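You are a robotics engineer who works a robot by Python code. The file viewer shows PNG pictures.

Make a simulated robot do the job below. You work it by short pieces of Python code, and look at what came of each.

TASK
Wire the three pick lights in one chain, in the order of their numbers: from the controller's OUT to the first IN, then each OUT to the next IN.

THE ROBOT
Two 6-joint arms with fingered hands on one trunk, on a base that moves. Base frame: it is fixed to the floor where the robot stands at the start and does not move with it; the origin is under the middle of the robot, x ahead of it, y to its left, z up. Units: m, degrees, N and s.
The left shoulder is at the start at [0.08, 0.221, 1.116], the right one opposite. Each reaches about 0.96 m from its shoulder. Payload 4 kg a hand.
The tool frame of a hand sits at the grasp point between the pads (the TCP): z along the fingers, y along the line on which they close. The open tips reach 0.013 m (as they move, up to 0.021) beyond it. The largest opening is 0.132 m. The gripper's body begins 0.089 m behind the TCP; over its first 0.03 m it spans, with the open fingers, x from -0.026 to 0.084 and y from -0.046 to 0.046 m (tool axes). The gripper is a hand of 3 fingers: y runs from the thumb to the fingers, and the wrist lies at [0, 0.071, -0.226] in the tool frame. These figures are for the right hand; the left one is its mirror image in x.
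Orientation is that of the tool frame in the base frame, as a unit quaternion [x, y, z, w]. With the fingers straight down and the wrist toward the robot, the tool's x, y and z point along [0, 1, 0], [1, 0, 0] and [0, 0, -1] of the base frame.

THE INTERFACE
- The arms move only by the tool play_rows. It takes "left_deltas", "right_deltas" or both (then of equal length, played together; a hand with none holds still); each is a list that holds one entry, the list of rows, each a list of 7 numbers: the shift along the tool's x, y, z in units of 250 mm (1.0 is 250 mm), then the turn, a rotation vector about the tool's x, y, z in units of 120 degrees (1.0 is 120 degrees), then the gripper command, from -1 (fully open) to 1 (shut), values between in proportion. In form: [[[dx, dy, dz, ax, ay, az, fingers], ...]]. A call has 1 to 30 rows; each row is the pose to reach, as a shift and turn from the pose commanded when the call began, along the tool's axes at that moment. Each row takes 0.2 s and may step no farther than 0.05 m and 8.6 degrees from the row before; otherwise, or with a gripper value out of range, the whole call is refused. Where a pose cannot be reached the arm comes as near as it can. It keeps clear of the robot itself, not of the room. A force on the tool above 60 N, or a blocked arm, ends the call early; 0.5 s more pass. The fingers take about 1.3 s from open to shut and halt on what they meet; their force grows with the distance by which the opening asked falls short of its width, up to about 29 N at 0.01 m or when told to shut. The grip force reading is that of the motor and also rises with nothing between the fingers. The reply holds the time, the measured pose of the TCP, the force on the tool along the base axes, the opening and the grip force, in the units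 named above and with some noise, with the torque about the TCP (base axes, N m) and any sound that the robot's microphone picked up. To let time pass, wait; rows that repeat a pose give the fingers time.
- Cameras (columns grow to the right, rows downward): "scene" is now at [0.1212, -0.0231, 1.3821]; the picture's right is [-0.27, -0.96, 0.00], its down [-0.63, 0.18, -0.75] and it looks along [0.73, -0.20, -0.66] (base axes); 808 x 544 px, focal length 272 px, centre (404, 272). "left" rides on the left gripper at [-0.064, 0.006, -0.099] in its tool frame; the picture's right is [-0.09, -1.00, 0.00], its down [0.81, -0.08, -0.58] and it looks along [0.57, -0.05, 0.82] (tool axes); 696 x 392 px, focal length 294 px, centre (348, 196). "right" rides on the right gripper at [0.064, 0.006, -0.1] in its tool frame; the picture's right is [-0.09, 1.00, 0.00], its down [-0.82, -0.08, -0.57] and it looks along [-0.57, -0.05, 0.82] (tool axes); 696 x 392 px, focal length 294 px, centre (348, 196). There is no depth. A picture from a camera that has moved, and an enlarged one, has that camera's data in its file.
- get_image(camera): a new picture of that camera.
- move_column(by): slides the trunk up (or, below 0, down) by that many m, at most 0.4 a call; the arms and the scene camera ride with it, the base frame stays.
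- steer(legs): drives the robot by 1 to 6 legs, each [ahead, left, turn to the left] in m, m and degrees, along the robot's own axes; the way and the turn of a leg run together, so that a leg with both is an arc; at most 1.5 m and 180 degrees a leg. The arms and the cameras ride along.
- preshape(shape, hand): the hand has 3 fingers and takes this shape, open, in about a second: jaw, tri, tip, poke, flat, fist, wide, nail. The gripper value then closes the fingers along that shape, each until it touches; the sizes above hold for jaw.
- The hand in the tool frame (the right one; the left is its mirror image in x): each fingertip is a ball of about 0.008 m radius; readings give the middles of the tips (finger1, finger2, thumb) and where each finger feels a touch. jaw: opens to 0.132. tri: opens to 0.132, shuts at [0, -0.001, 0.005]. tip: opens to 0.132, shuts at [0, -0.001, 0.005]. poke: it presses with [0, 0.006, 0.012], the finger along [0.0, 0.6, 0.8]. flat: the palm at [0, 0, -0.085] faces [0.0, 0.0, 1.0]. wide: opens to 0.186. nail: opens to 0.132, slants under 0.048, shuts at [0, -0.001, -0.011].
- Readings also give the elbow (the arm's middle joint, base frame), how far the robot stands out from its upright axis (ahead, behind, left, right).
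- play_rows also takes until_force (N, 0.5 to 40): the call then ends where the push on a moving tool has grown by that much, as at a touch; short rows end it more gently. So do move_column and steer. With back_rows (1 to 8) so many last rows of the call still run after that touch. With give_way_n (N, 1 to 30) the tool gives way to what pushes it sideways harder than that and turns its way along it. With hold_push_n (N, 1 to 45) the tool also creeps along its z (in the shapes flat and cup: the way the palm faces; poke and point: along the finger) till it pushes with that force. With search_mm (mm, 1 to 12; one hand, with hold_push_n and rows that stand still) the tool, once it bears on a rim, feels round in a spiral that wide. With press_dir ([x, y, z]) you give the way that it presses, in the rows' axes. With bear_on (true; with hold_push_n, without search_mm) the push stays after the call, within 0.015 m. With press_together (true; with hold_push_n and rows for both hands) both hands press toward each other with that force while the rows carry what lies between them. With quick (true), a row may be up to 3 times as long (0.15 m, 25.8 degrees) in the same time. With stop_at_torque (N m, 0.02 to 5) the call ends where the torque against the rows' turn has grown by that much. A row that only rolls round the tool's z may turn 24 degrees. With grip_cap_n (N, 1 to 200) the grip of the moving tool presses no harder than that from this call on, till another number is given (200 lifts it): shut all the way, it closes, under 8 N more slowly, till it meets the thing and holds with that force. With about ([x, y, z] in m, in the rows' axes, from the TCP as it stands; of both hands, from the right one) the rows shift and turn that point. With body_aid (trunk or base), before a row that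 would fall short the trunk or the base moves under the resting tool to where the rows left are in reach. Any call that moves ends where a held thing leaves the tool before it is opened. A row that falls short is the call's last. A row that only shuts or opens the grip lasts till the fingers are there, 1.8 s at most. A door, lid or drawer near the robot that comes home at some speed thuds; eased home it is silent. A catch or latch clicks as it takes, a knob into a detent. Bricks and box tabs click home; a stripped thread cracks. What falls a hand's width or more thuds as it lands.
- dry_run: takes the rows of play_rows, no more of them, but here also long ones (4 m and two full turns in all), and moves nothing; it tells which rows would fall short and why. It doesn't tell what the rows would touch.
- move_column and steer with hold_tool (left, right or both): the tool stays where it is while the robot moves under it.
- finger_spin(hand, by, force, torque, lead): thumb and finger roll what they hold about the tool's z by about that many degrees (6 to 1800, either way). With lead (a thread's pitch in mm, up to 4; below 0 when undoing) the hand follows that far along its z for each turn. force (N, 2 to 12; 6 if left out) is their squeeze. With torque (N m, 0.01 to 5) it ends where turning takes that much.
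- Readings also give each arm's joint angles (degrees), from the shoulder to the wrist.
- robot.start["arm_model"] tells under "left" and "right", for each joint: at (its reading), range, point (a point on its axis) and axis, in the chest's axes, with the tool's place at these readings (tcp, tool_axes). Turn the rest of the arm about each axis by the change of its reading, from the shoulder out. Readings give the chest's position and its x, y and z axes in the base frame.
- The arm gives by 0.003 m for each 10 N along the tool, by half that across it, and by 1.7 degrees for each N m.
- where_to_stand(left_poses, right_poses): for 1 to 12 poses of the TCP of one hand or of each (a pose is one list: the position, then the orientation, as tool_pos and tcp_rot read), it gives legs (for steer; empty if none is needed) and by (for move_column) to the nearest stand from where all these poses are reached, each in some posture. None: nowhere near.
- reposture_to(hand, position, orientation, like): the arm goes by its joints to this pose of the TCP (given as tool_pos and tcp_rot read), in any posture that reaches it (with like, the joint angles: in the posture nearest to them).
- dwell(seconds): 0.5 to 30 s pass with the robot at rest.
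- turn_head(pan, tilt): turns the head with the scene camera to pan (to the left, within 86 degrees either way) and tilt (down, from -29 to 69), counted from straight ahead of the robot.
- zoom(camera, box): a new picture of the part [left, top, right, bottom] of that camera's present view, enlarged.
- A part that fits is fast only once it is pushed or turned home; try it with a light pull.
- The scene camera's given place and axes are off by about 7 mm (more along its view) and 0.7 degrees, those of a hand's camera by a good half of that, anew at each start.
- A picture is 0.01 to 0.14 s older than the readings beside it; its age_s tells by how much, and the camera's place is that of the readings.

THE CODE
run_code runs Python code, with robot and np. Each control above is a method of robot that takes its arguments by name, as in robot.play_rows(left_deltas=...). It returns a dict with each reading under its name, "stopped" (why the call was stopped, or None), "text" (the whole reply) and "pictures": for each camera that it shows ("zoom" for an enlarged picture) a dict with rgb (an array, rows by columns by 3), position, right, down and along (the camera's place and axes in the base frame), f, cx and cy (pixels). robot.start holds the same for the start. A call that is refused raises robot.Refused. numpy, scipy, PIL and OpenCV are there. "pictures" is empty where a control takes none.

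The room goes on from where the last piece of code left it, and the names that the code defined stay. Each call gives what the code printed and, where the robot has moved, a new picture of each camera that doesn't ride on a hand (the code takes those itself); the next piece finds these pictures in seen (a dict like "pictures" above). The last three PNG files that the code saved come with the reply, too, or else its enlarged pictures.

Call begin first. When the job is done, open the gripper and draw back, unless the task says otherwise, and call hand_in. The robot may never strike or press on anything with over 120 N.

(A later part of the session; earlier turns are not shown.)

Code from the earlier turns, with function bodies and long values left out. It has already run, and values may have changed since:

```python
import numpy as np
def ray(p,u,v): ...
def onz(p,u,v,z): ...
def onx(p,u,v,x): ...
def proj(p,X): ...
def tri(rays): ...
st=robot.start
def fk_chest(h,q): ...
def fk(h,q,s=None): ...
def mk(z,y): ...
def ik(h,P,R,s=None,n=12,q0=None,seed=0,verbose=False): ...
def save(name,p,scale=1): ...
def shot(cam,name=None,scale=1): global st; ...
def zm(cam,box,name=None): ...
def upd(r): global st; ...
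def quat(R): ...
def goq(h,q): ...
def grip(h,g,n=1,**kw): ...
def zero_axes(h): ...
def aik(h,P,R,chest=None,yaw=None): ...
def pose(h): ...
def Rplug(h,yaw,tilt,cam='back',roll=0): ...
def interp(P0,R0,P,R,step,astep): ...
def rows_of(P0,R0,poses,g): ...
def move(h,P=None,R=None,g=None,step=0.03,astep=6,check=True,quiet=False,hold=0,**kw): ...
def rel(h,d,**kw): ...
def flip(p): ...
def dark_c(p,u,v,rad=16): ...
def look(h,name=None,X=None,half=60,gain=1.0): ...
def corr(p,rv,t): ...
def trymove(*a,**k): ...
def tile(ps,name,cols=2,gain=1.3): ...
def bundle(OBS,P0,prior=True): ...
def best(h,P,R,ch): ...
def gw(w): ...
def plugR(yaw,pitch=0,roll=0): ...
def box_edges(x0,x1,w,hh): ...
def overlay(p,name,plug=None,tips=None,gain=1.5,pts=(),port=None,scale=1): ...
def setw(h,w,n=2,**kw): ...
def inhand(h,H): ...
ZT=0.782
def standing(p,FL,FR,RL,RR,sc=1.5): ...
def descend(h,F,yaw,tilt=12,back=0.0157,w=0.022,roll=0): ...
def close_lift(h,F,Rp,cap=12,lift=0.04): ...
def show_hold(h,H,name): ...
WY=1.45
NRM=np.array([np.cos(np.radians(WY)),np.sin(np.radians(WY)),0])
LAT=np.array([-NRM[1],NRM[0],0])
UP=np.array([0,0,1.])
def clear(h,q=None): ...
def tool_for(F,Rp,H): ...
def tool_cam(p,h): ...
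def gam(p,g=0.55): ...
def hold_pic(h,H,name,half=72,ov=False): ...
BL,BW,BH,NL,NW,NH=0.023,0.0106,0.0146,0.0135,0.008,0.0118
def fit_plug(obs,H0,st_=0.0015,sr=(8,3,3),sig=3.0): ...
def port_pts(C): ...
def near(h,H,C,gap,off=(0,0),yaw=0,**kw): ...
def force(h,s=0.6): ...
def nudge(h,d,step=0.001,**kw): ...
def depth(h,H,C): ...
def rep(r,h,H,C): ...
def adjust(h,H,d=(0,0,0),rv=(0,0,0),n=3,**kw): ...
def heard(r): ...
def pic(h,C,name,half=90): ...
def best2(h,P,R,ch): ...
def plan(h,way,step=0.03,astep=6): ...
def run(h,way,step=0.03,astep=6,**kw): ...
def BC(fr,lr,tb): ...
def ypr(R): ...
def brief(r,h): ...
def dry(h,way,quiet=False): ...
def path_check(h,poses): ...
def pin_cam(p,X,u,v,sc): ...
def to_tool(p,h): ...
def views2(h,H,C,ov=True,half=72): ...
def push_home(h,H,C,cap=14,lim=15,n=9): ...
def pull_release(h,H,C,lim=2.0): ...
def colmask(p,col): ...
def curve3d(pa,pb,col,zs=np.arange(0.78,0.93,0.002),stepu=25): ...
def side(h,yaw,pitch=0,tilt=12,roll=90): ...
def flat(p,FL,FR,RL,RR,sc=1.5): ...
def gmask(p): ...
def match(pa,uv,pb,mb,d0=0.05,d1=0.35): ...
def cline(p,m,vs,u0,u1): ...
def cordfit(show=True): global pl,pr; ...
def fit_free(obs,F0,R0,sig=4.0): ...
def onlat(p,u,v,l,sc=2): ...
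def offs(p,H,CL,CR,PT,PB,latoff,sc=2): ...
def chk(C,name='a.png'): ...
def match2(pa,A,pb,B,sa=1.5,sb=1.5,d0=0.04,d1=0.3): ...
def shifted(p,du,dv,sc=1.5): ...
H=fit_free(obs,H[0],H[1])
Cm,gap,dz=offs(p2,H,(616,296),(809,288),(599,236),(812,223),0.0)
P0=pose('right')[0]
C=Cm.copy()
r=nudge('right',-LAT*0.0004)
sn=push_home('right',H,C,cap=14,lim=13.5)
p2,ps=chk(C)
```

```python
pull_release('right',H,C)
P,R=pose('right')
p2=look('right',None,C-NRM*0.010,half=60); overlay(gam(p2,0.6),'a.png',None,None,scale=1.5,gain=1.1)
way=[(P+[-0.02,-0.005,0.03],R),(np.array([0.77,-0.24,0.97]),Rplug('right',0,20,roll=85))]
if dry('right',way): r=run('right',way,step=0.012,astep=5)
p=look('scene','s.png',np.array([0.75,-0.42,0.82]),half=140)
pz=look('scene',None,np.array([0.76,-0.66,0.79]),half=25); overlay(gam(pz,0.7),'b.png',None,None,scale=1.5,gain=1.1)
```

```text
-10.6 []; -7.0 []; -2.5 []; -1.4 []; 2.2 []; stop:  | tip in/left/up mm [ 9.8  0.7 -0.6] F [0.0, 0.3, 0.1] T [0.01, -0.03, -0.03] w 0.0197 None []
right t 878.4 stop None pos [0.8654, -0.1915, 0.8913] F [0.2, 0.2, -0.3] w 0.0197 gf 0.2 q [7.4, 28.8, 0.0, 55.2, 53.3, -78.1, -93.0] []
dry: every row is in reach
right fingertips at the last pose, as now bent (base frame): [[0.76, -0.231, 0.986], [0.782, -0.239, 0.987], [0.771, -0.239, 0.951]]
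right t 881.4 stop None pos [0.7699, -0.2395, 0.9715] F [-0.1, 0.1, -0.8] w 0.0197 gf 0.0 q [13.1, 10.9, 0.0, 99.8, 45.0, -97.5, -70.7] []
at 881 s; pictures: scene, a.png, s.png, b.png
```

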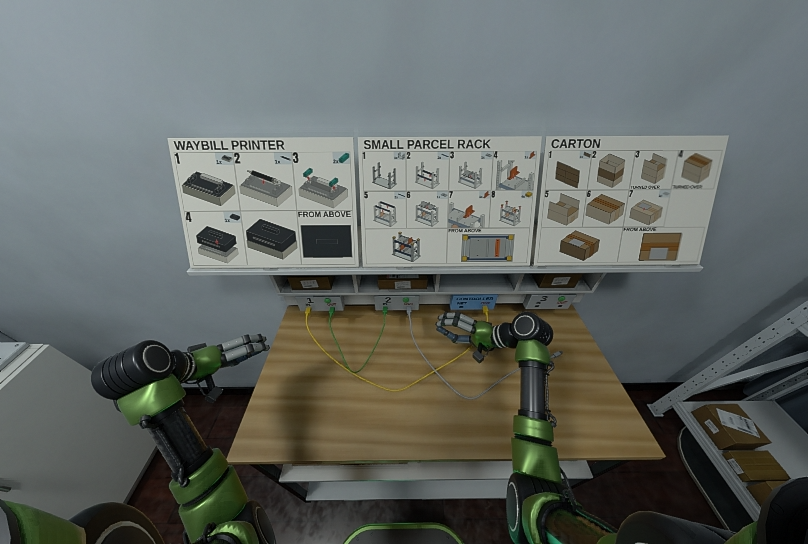

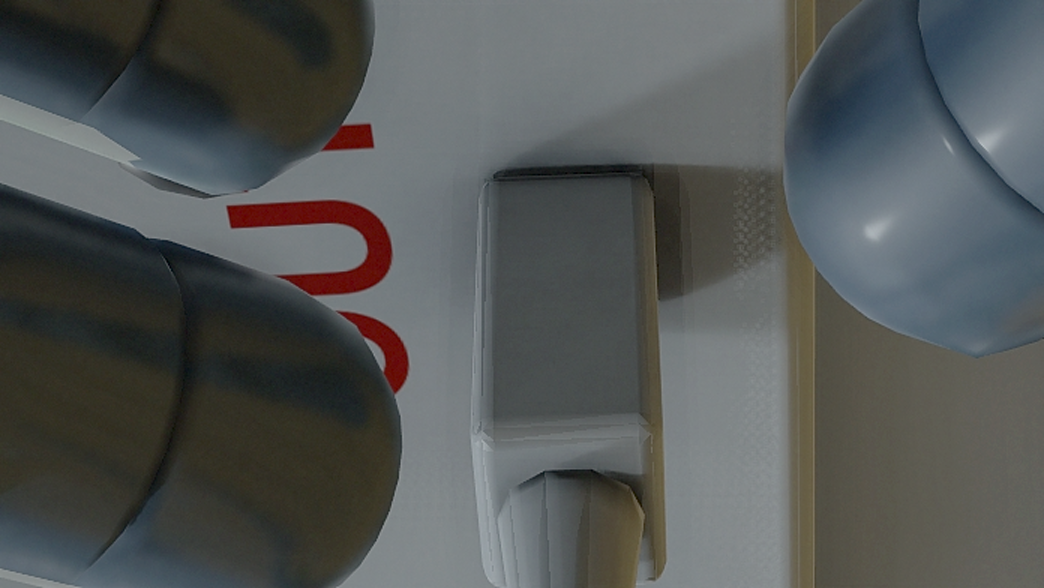

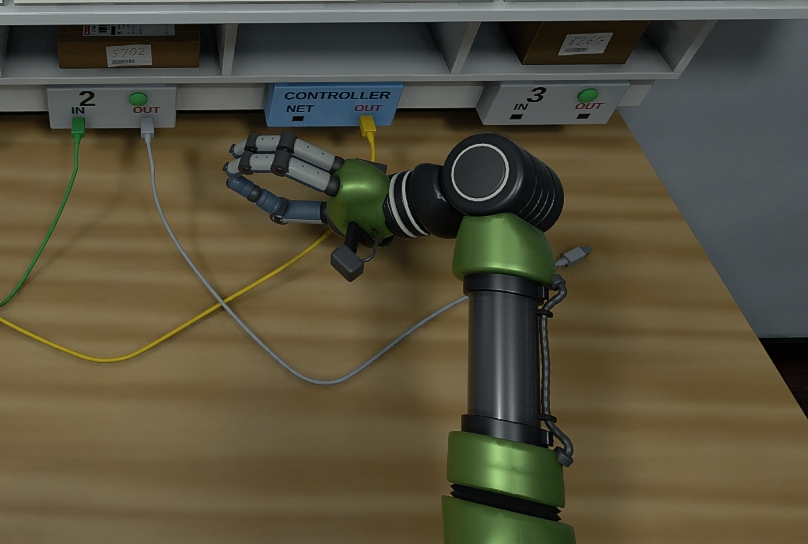

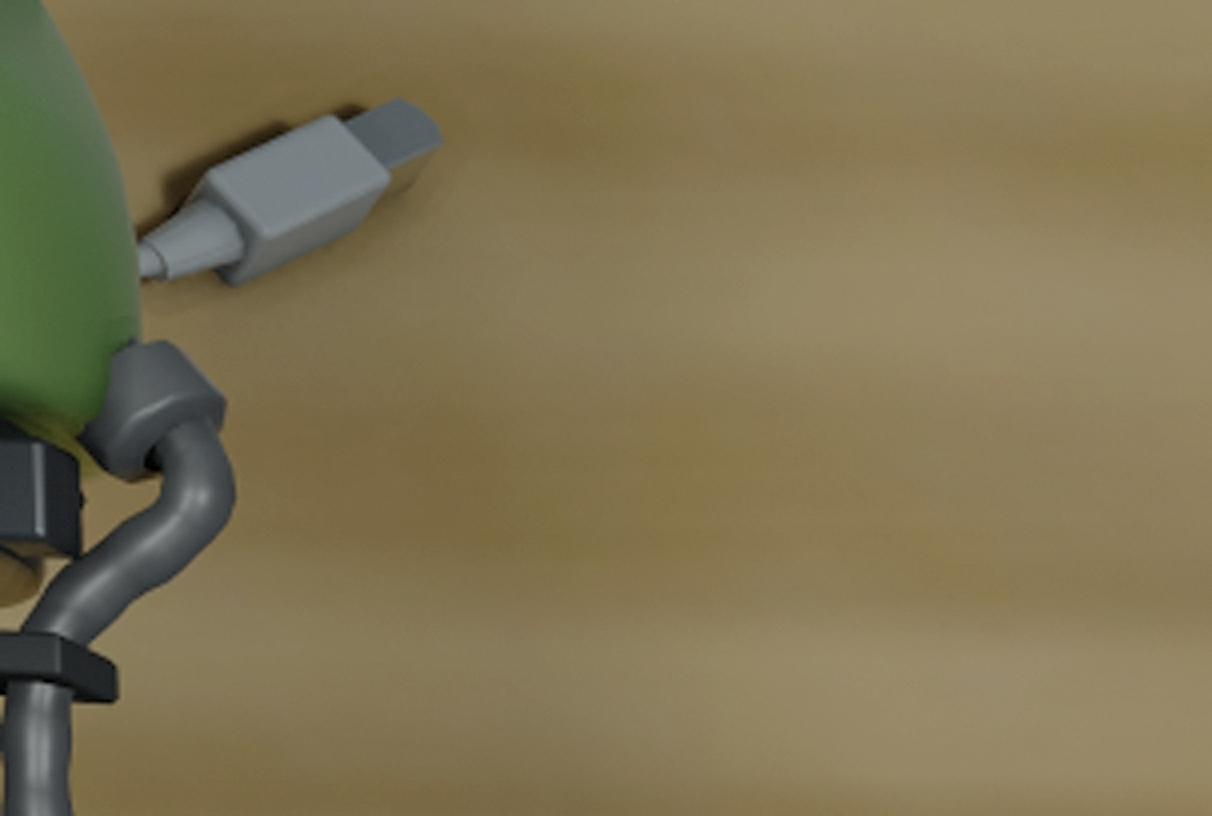

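```python
a=onz(pz,360/1.5,147/1.5,ZT+BH); b=onz(pz,233/1.5,204/1.5,ZT+BH); print(a,b,np.degrees(np.arctan2(*(a-b)[[1,0]])))
cK=(a+b)/2
r=upd(robot.turn_head(pan=-55,tilt=50))
p=look('scene','s.png',gain=1.4)
print({k:v for k,v in st.items() if 'stand' in k or 'axis' in k or 'out' in k})
print([l for l in st['text'].split('\n') if 'upright' in l or 'stands out' in l])
```

```text
[ 0.7954 -0.6398  0.7966] [ 0.7861 -0.6189  0.7966] -66.08141100146645
{'stands out': [0.619, 0.29, 0.491, 0.38]}
['stands out: [0.619, 0.29, 0.491, 0.38]']
at 883 s; pictures: scene, s.png
```

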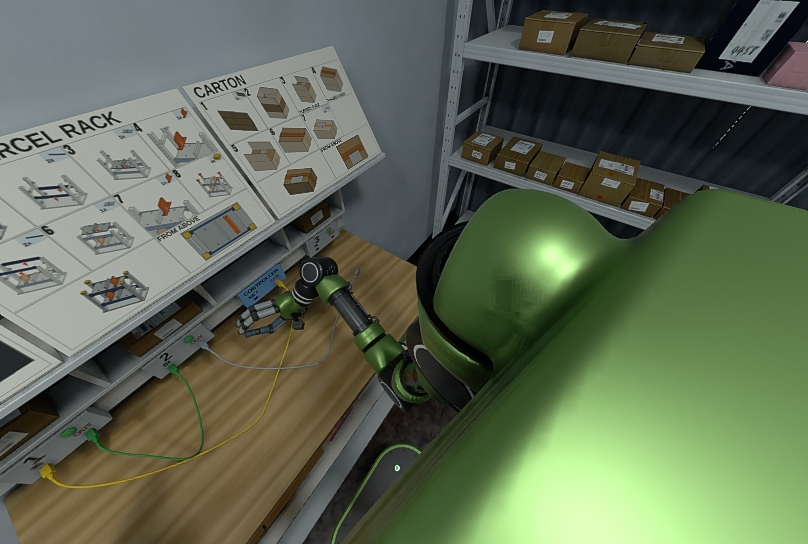

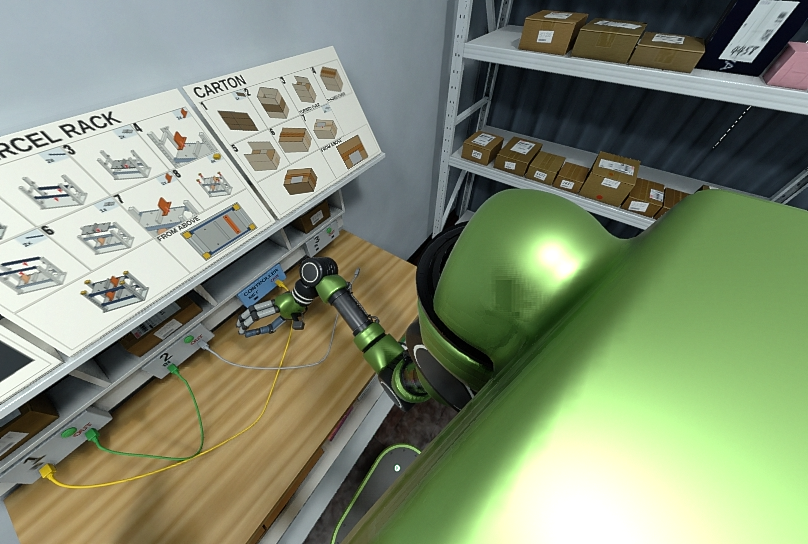

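```python
r=upd(robot.turn_head(pan=-15,tilt=52))
p=look('scene','s.png',gain=1.8)
r=upd(robot.turn_head(pan=0,tilt=42))
p0=look('scene',None)
for u,v in [(652,413),(681,450),(700,480),(722,500)]: print((u,v),onz(p0,u,v,0.0).round(2))
```

```text
(652, 413) [ 0.92 -1.5   0.  ]
(681, 450) [ 0.75 -1.53  0.  ]
(700, 480) [ 0.62 -1.53  0.  ]
(722, 500) [ 0.55 -1.58  0.  ]
at 886 s; pictures: scene, s.png
```

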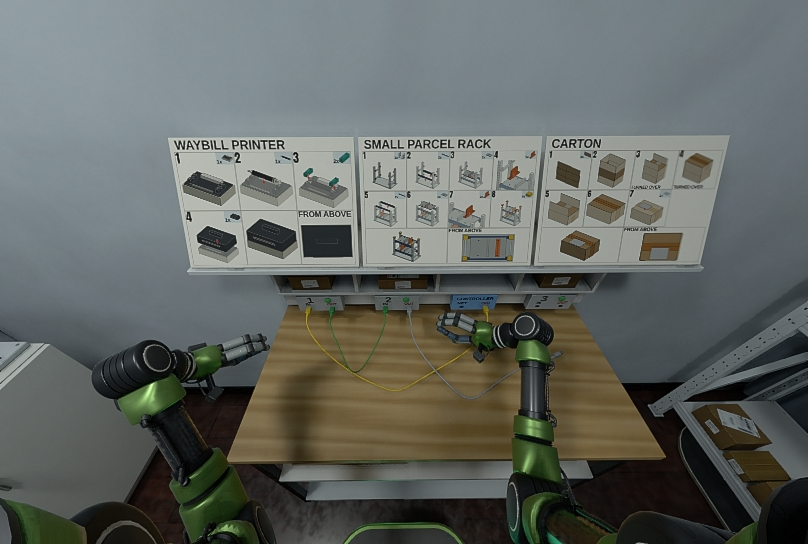

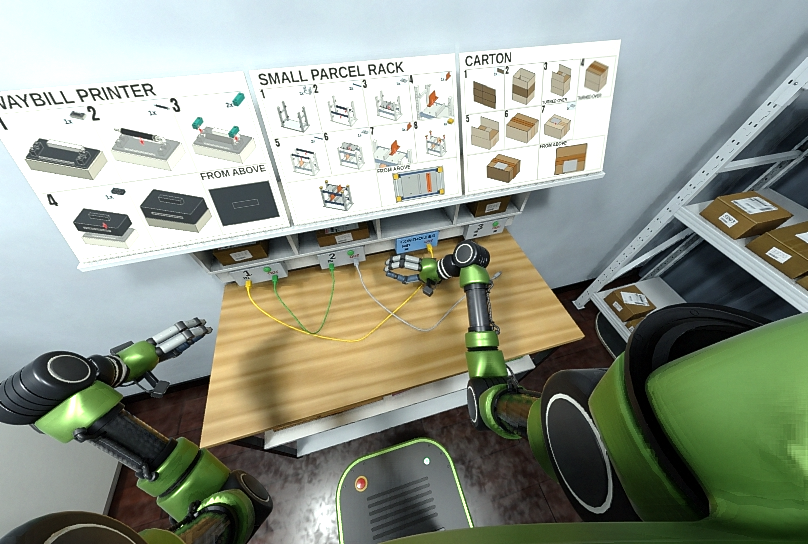

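```python
tests=[((0.785,-0.623,0.85),Rplug('right',-66,8,roll=6)),((0.785,-0.623,0.797),Rplug('right',-66,8)),((0.78,-0.61,0.86),Rplug('right',-35,15,roll=25)),((0.78,-0.60,0.90),Rplug('right',-10,15,roll=60)),((0.82,-0.595,0.93),Rplug('right',0,12,roll=92)),((0.89,-0.595,0.893),Rplug('right',WY,12,roll=94))]
for by in (-0.3,-0.4,-0.5,-0.575):
  for cz in (1.335,1.38,1.42,1.46):
    print(by,cz,[best2('right',np.array(P),R,(0.176+0.025*(-0.137-by),by,cz)) for P,R in tests])
```

```text
-0.3 1.335 [-14, -8, 6, 12, 13, None]
-0.3 1.38 [-8, -1, 12, 18, 20, None]
-0.3 1.42 [-2, 6, 18, 25, None, None]
-0.3 1.46 [4, None, 25, 31, None, None]
-0.4 1.335 [-19, -13, 1, 13, 16, None]
-0.4 1.38 [-12, -5, 8, 20, 21, None]
-0.4 1.42 [-6, 2, 14, 26, 26, None]
-0.4 1.46 [0, None, 20, 33, 20, None]
-0.5 1.335 [-21, -14, -1, 16, 22, 33]
-0.5 1.38 [-14, -5, 4, 23, 27, None]
-0.5 1.42 [-7, 4, 10, 30, 32, None]
-0.5 1.46 [0, None, 17, 36, 37, None]
-0.575 1.335 [-20, -12, -3, 19, 28, 38]
-0.575 1.38 [-12, -1, 3, 26, 33, None]
-0.575 1.42 [-5, None, 9, 32, 37, None]
-0.575 1.46 [3, None, 15, 39, 43, None]
at 886 s; pictures: none, as the robot has not moved
```

```python
for by in (-0.08,-0.137,-0.2,-0.25):
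  for cz in (1.335,1.36,1.38,1.40,1.42):
    print(by,cz,[(lambda s:(int(s[0][0]),int(s[0][1][3])) if s else None)([t for t in aik('right',np.array(P),R,chest=(0.176+0.025*(-0.137-by),by,cz),yaw=1.45) if t[1][5]<0]) for P,R in tests[:4]])
```

```text
-0.08 1.335 [(3, 54), (13, 31), (19, 79), (19, 52)]
-0.08 1.36 [(7, 49), None, (23, 75), (24, 47)]
-0.08 1.38 [(10, 45), None, (26, 73), (27, 42)]
-0.08 1.4 [(14, 39), None, (29, 70), (32, 36)]
-0.08 1.42 [(19, 32), None, (32, 66), (26, 28)]
-0.137 1.335 [(-2, 63), (4, 45), (15, 86), (15, 67)]
-0.137 1.36 [(1, 59), (9, 38), (19, 83), (19, 63)]
-0.137 1.38 [(4, 55), (14, 29), (22, 81), (22, 59)]
-0.137 1.4 [(7, 51), None, (25, 78), (25, 55)]
-0.137 1.42 [(11, 46), None, (28, 74), (29, 51)]
-0.2 1.335 [(-7, 70), (-1, 54), (11, 93), (13, 78)]
-0.2 1.36 [(-4, 66), (2, 48), (15, 90), (16, 75)]
-0.2 1.38 [(-1, 63), (6, 42), (18, 87), (19, 72)]
-0.2 1.4 [(1, 59), (10, 35), (21, 84), (22, 69)]
-0.2 1.42 [(5, 55), (17, 24), (24, 81), (26, 65)]
-0.25 1.335 [(-11, 73), (-5, 58), (8, 96), (12, 86)]
-0.25 1.36 [(-7, 70), (-1, 53), (12, 93), (15, 82)]
-0.25 1.38 [(-4, 67), (2, 48), (15, 91), (18, 79)]
-0.25 1.4 [(-2, 64), (6, 42), (18, 88), (21, 76)]
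-0.25 1.42 [(1, 60), (10, 34), (21, 85), (25, 73)]
at 886 s; pictures: none, as the robot has not moved
```

```python
r=upd(robot.move_column(by=0.04)); print(r['stopped'],r['chest position'],pose('right')[0])
setw('right',0.03)
way=[(np.array([0.74,-0.48,0.96]),Rplug('right',-10,18,roll=60)),(np.array([0.76,-0.60,0.88]),Rplug('right',-35,15,roll=25)),(np.array([cK[0]-0.002,cK[1]+0.012,0.842]),Rplug('right',-66,8,roll=8))]
for P_,R_ in way: print(aik('right',P_,R_)[:1])
if dry('right',way): r=run('right',way,step=0.02,astep=5); print(clear('right'))
p2=look('right','r.png',gain=1.3)
pz=look('right',None,cK,half=80); overlay(gam(pz,0.7),'a.png',None,None,scale=1.5,gain=1.1)
```

```text
None [0.1744, -0.1378, 1.3764] [ 0.7689 -0.241   1.0101]
[(np.float64(8.6), array([  35.1,   15.6,    0. ,   98.1,   23.2, -106.4,  -91.5]))]
[(np.float64(16.8), array([ 29.3,  19.3,   0. ,  89.2, -17.3, -98.2, -78.6]))]
[(np.float64(5.3), array([  22.6,   36. ,    0. ,   56.7,  -28.8, -109.7,  -47.5]))]
dry: every row is in reach
right fingertips at the last pose, as now bent (base frame): [[0.806, -0.597, 0.838], [0.815, -0.619, 0.841], [0.768, -0.627, 0.834]]
Traceback (most recent call last):
  File "code188", line 5, in <module>
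    if dry('right',way): r=run('right',way,step=0.02,astep=5); print(clear('right'))
                           ~~~^^^^^^^^^^^^^^^^^^^^^^^^^^^^^^^
  File "code66", line 9, in run
    ps=plan(h,way,step,astep); w,j,q=path_check(h,ps)
                                     ~~~~~~~~~~^^^^^^
  File "code86", line 11, in path_check
    if led<0.012 or gap<0.008: raise RuntimeError(f'wrist too near: ledge {led} face {gap}')
                               ^^^^^^^^^^^^^^^^^^^^^^^^^^^^^^^^^^^^^^^^^^^^^^^^^^^^^^^^^^^^^
RuntimeError: wrist too near: ledge -0.002 face 0.048
at 887 s; pictures: scene
```

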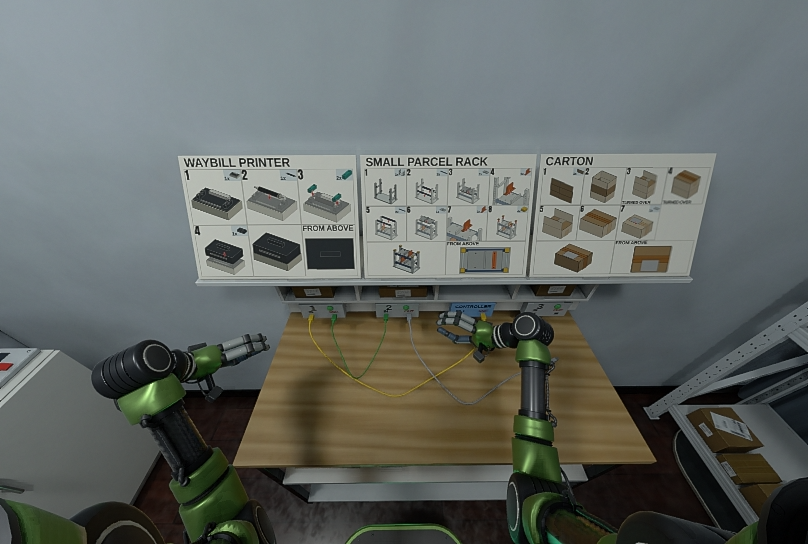

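```python
way=[(np.array([0.73,-0.48,0.96]),Rplug('right',-10,18,roll=60)),(np.array([0.74,-0.59,0.86]),Rplug('right',-35,15,roll=25)),(np.array([0.765,-0.61,0.83]),Rplug('right',-58,10,roll=14)),(np.array([cK[0]-0.003,cK[1]+0.012,0.826]),Rplug('right',-66,8,roll=8))]
for P_,R_ in way: print(aik('right',P_,R_)[:1])
if dry('right',way): r=run('right',way,step=0.02,astep=5); print(clear('right'))
p2=look('right','r.png',gain=1.3)
pz=look('right',None,cK,half=80); overlay(gam(pz,0.7),'a.png',None,None,scale=1.5,gain=1.1)
```

```text
[(np.float64(7.9), array([  35.8,   14.4,    0. ,   99.8,   23.3, -107.1,  -91.9]))]
[(np.float64(18.4), array([ 29.3,  15.3,   0. ,  91.6, -17.2, -96.6, -78.2]))]
[(np.float64(10.0), array([  24.3,   25.9,    0. ,   71.5,  -27. , -105. ,  -55.6]))]
[(np.float64(7.8), array([  22.7,   36.1,    0. ,   53.8,  -28.3, -107.2,  -46.2]))]
dry: every row is in reach
right fingertips at the last pose, as now bent (base frame): [[0.805, -0.597, 0.822], [0.814, -0.619, 0.825], [0.767, -0.627, 0.818]]
right t 893.8 stop None pos [0.7873, -0.6172, 0.8251] F [-0.4, -0.3, -0.1] w 0.0309 gf 0.0 q [22.8, 35.5, 0.0, 55.1, -28.4, -107.7, -46.5] []
{'wrist': [0.809, -0.573, 1.058], 'dx': np.float64(-0.105), 'gap': np.float64(0.052), 'ledge': np.float64(0.02), 'elbow': [0.49, -0.448, 1.092]}
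at 894 s; pictures: scene, r.png, a.png
```

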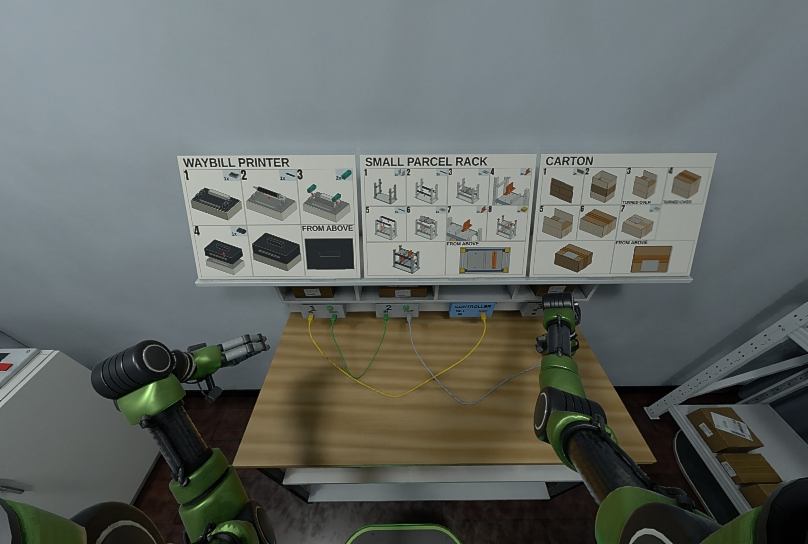

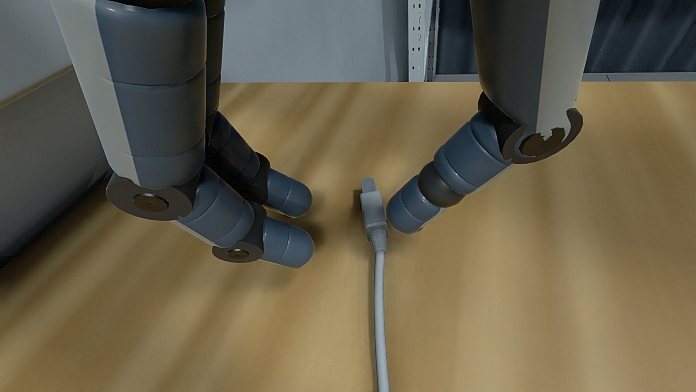

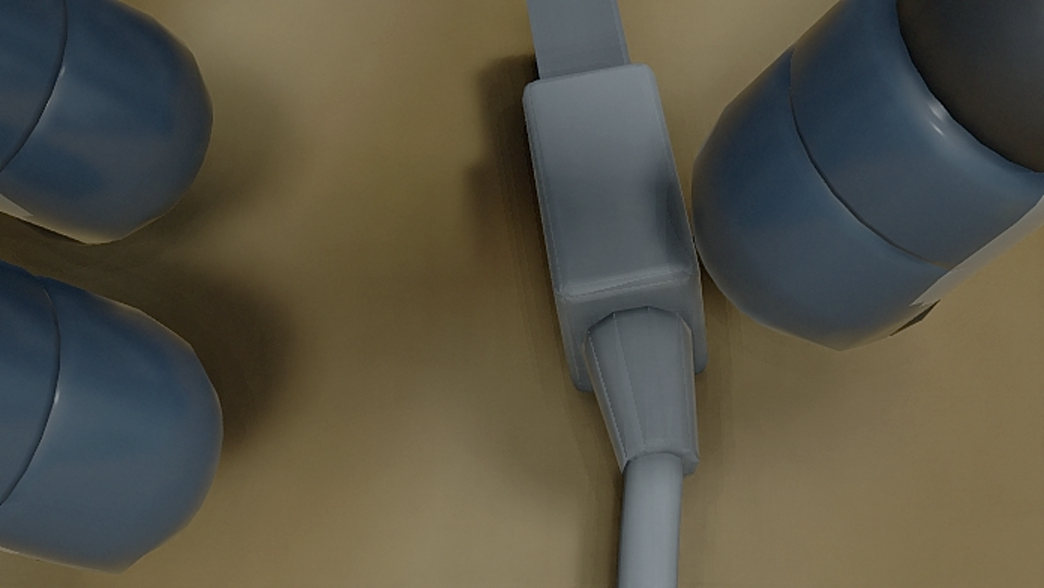

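```python
F,Rp,yaw=standing(pz,(526,87),(650,66),(557,299),(691,274))
print(aik('right',F-Rp[:,0]*0.017+[0,0,0.008],Rplug('right',yaw,7,roll=2))[:1])
r=descend('right',F,yaw,tilt=7,back=0.0172,w=0.022,roll=2); print(clear('right'))
pz=look('right',None,F-Rp[:,0]*0.012,half=90); overlay(gam(pz,0.7),'a.png',(F,Rp),None,scale=1.5,gain=1.1)
```

```text
len 0.022294875112676405 w 0.01057292630394413 0.010386119465703697 yaw -66.94256995120222 F [ 0.7951 -0.6557  0.7893]
[(np.float64(16.5), array([ 23.3,  47.7,   0. ,  26.9, -30.5, -98.5, -40.3]))]
right t 899.4 stop stopped in row 10 (right hand): the force on the tool changed by as much as was asked; the commanded pose now lies on the row's line, as far along as the tool got pos [0.7889, -0.6395, 0.7953] F [-0.5, -0.1, 1.1] w 0.0221 gf 0.1 q [23.5, 46.7, 0.0, 28.9, -30.6, -99.1, -41.1] []
[[0.0171, 0.0184, 0.0147], None, [0.0062, -0.0219, 0.0149]]
{'wrist': [0.833, -0.591, 1.024], 'dx': np.float64(-0.081), 'gap': np.float64(0.032), 'ledge': np.float64(0.054), 'elbow': [0.535, -0.47, 1.146]}
at 899 s; pictures: scene, a.png
```

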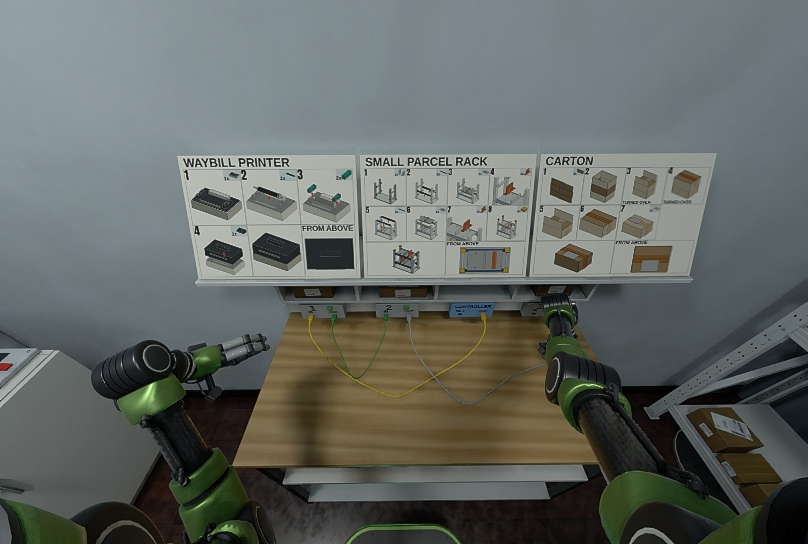

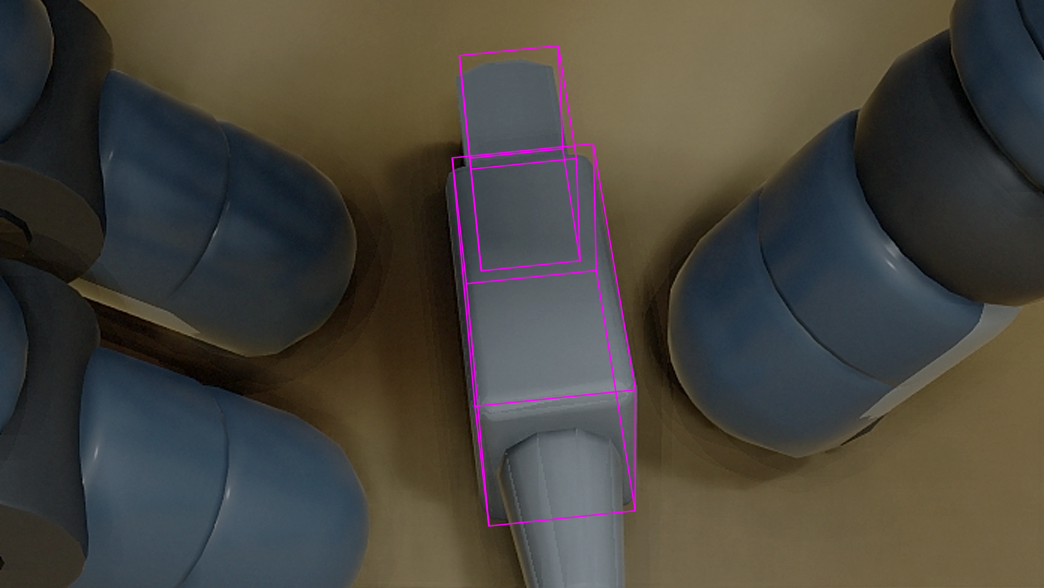

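```python
F=F-Rp[:,0]*0.0006
H=close_lift('right',F,Rp,cap=13,lift=0.012)
q=hold_pic('right',H,'a.png',ov=True,half=80)
way=[(np.array([0.775,-0.625,0.825]),Rplug('right',-52,9,roll=12)),(np.array([0.765,-0.605,0.855]),Rplug('right',-25,14,roll=35))]
if dry('right',way): r=run('right',way,step=0.01,astep=3); print(clear('right'),r.get('right_touch'))
q=hold_pic('right',H,'b.png',ov=True,half=80)
for by in (-0.14,-0.25,-0.35,-0.45,-0.56): print(by,best2('right',*pose('right'),(0.176+0.025*(-0.137-by),by,1.376)))
```

```text
right t 900.5 stop None pos [0.7889, -0.6396, 0.7953] F [0.3, 0.1, 2.5] w 0.0068 gf 12.5 q [23.5, 46.7, 0.0, 28.9, -30.6, -99.1, -41.1] []
[[0.0112, 0.0104, 0.0053], [-0.0117, 0.0108, 0.0047], [-0.0004, -0.0119, 0.004]] [[0.0102, 0.0067, 0.0082], [-0.0112, 0.0044, 0.0052], [-0.0013, -0.0047, 0.0038]]
right t 901.5 stop None pos [0.7886, -0.6403, 0.8083] F [0.5, -0.6, 0.5] w 0.0069 gf 12.7 q [23.5, 44.7, 0.0, 34.7, -31.0, -102.4, -43.0] []
[[0.0093, 0.0058, 0.0067], [-0.0114, 0.0047, 0.0046], [-0.0012, -0.0054, 0.0038]]
dry: every row is in reach
right fingertips at the last pose, as now bent (base frame): [[0.761, -0.588, 0.855], [0.781, -0.601, 0.859], [0.762, -0.611, 0.846]]
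right t 905.5 stop None pos [0.7656, -0.6039, 0.8555] F [-0.2, 0.3, -0.5] w 0.0066 gf 12.8 q [35.2, 21.1, 0.0, 81.3, -4.1, -90.8, -90.6] []
{'wrist': [0.684, -0.642, 1.075], 'dx': np.float64(-0.232), 'gap': np.float64(0.171), 'ledge': np.float64(0.074), 'elbow': [0.399, -0.452, 1.039]} [[0.01, 0.0057, 0.0066], [-0.0109, 0.0051, 0.0049], [-0.0011, -0.005, 0.0039]]
-0.14 24
-0.25 19
-0.35 16
-0.45 14
-0.56 12
at 905 s; pictures: scene, a.png, b.png
```

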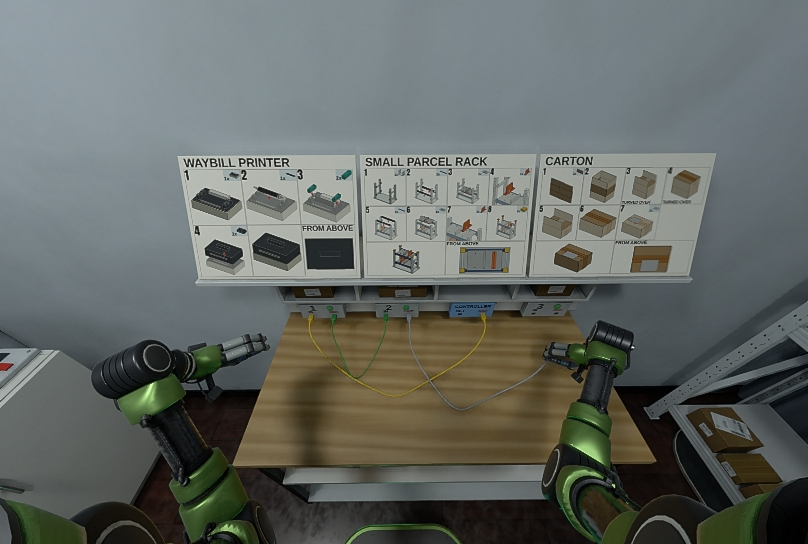

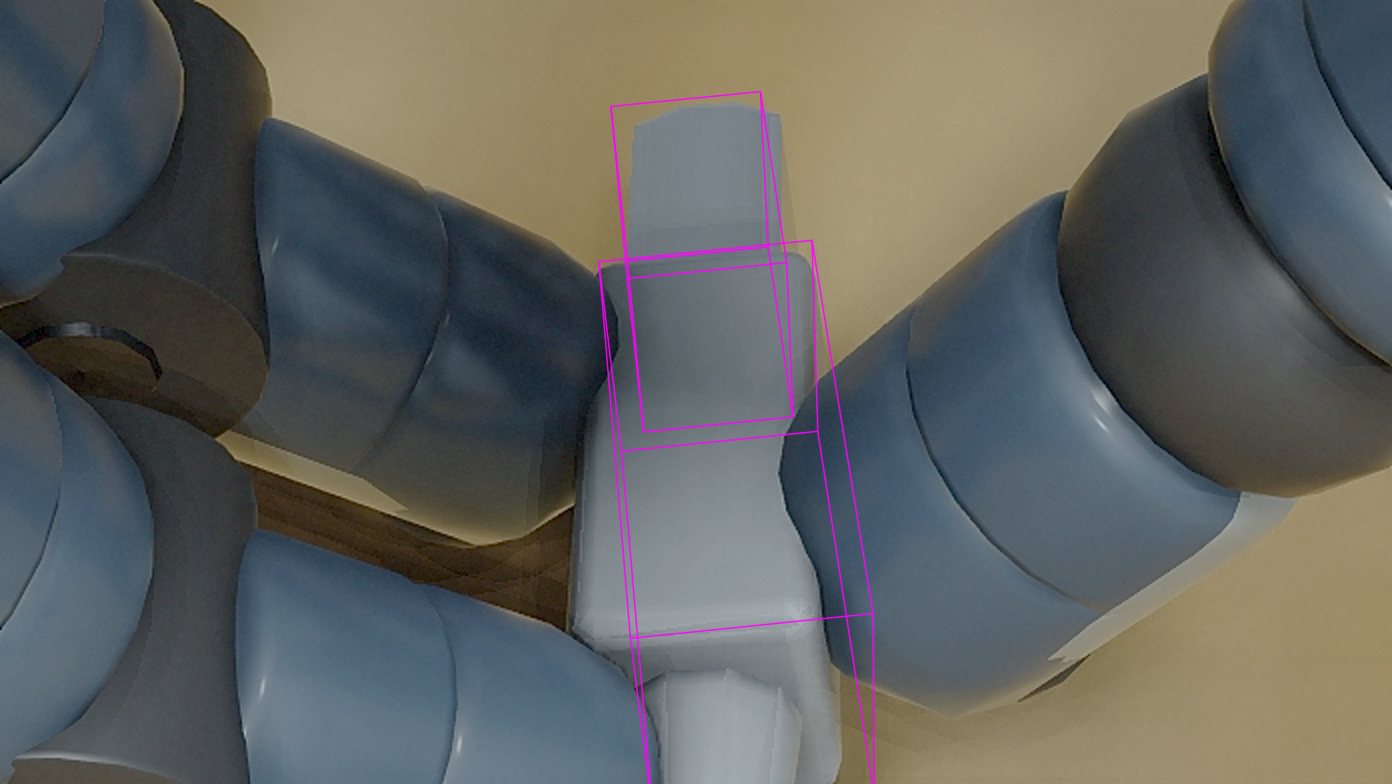

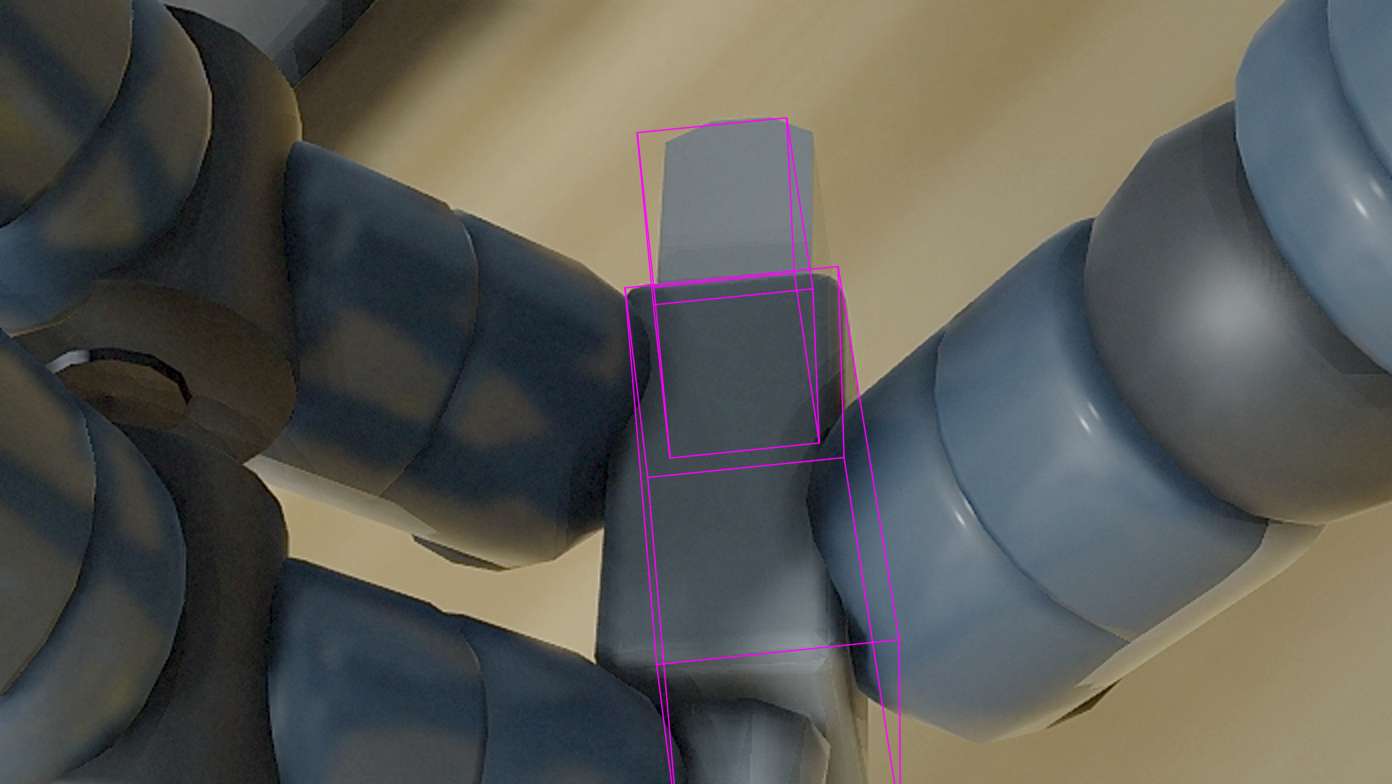

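```python
P0=pose('right')[0]
move('right',P0+[0.01,0,0.015],Rplug('right',-15,14,roll=45),step=0.01,astep=3)
for k in range(2):
    r=upd(robot.steer(legs=[[0,-0.215,0]],hold_tool='right')); print(r['stopped'],r['chest position'],r['chest axes'][0],pose('right')[0],r['right_joint angles'],r.get('right_touch'))
    if r['stopped']: break
p=look('scene','s.png',np.array([0.75,-0.5,0.82]),half=140)
```

```text
right t 907.6 stop None pos [0.7739, -0.605, 0.8691] F [0.5, 0.7, -0.1] w 0.0066 gf 12.4 q [39.1, 27.0, 0.0, 72.1, 8.2, -90.5, -102.2] []
None [0.1795, -0.3507, 1.3753] [0.9997, 0.0252, -0.0021] [ 0.7743 -0.6026  0.8693] [17.1, 10.6, 0.0, 95.9, 4.4, -95.5, -80.0] [[0.0102, 0.0045, 0.0059], [-0.0114, 0.0054, 0.0049], [-0.001, -0.0057, 0.0044]]
None [0.1857, -0.5624, 1.375] [0.9997, 0.026, -0.0021] [ 0.7731 -0.5991  0.8696] [-11.3, 8.9, 0.0, 98.1, -1.3, -95.3, -52.8] [[0.0102, 0.0054, 0.0065], [-0.0107, 0.0047, 0.0045], [-0.0012, -0.0055, 0.0041]]
at 918 s; pictures: scene, s.png
```

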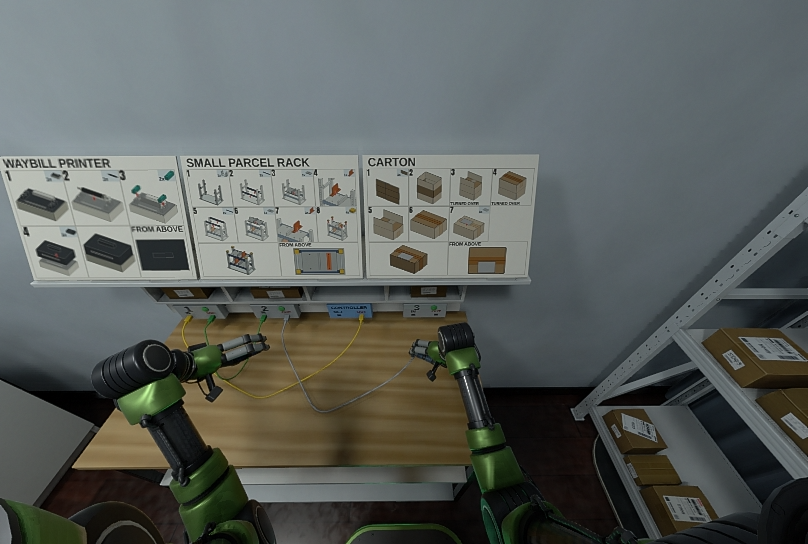

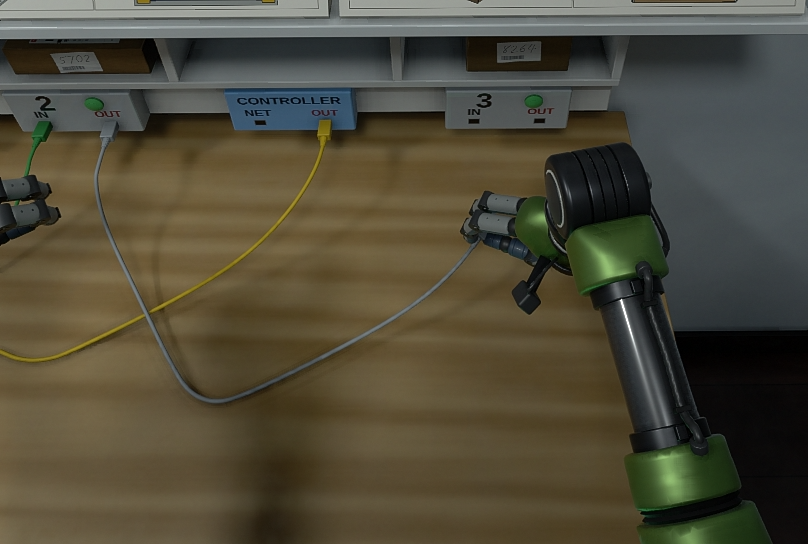

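```python
way=[(np.array([0.785,-0.595,0.90]),Rplug('right',-10,12,roll=70)),(np.array([0.80,-0.59,0.94]),Rplug('right',-5,10,roll=92))]
if dry('right',way): r=run('right',way,step=0.008,astep=3); print(r.get('right_touch'))
setw('left',0.06)
way=[(np.array([0.69,-0.30,1.02]),side('left',-5,5,20,roll=75)),(np.array([0.73,-0.445,0.965]),side('left',-12,0,10,roll=87))]
for P_,R_ in way: print(aik('left',P_,R_)[:1])
if dry('left',way): r=run('left',way,step=0.025,astep=6)
Fi,Ri=inhand('right',H)
pL=look('left',None,Fi-Ri[:,0]*0.007,half=50); overlay(gam(pL,0.5),'b.png',None,None,scale=2,gain=1.1)
q=hold_pic('right',H,'a.png',ov=False,half=80); print(st.get('right_touch'))
```

```text
dry: every row is in reach
right fingertips at the last pose, as now bent (base frame): [[0.791, -0.583, 0.951], [0.814, -0.589, 0.951], [0.802, -0.586, 0.928]]
right t 921.8 stop None pos [0.802, -0.5911, 0.9398] F [0.4, 0.0, 0.4] w 0.0061 gf 12.7 q [5.0, 14.3, 0.0, 79.1, 51.2, -83.1, -80.1] []
[[0.0094, 0.0058, 0.0077], [-0.0118, 0.0054, 0.0049], [-0.0012, -0.0048, 0.004]]
[(np.float64(0.8), array([  31.4,   11. ,    0. ,  105.9,   42.7, -114.2,  -92.5]))]
[(np.float64(7.6), array([  12.3,   17.8,    0. ,   81.5,   47.5, -107.4,  -94.5]))]
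dry: every row is in reach
left fingertips at the last pose, as now bent (base frame): [[0.717, -0.452, 1.003], [0.741, -0.453, 1.003], [0.73, -0.447, 0.926]]
left t 926.2 stop None pos [0.7291, -0.4435, 0.9648] F [0.1, -0.5, -0.4] w 0.0595 gf 0.1 q [12.3, 17.4, 0.0, 82.3, 47.7, -107.7, -94.3] []
[[0.0098, 0.0057, 0.0076], [-0.0108, 0.0048, 0.0051], [-0.0016, -0.0056, 0.0043]]
at 926 s; pictures: scene, b.png, a.png
```

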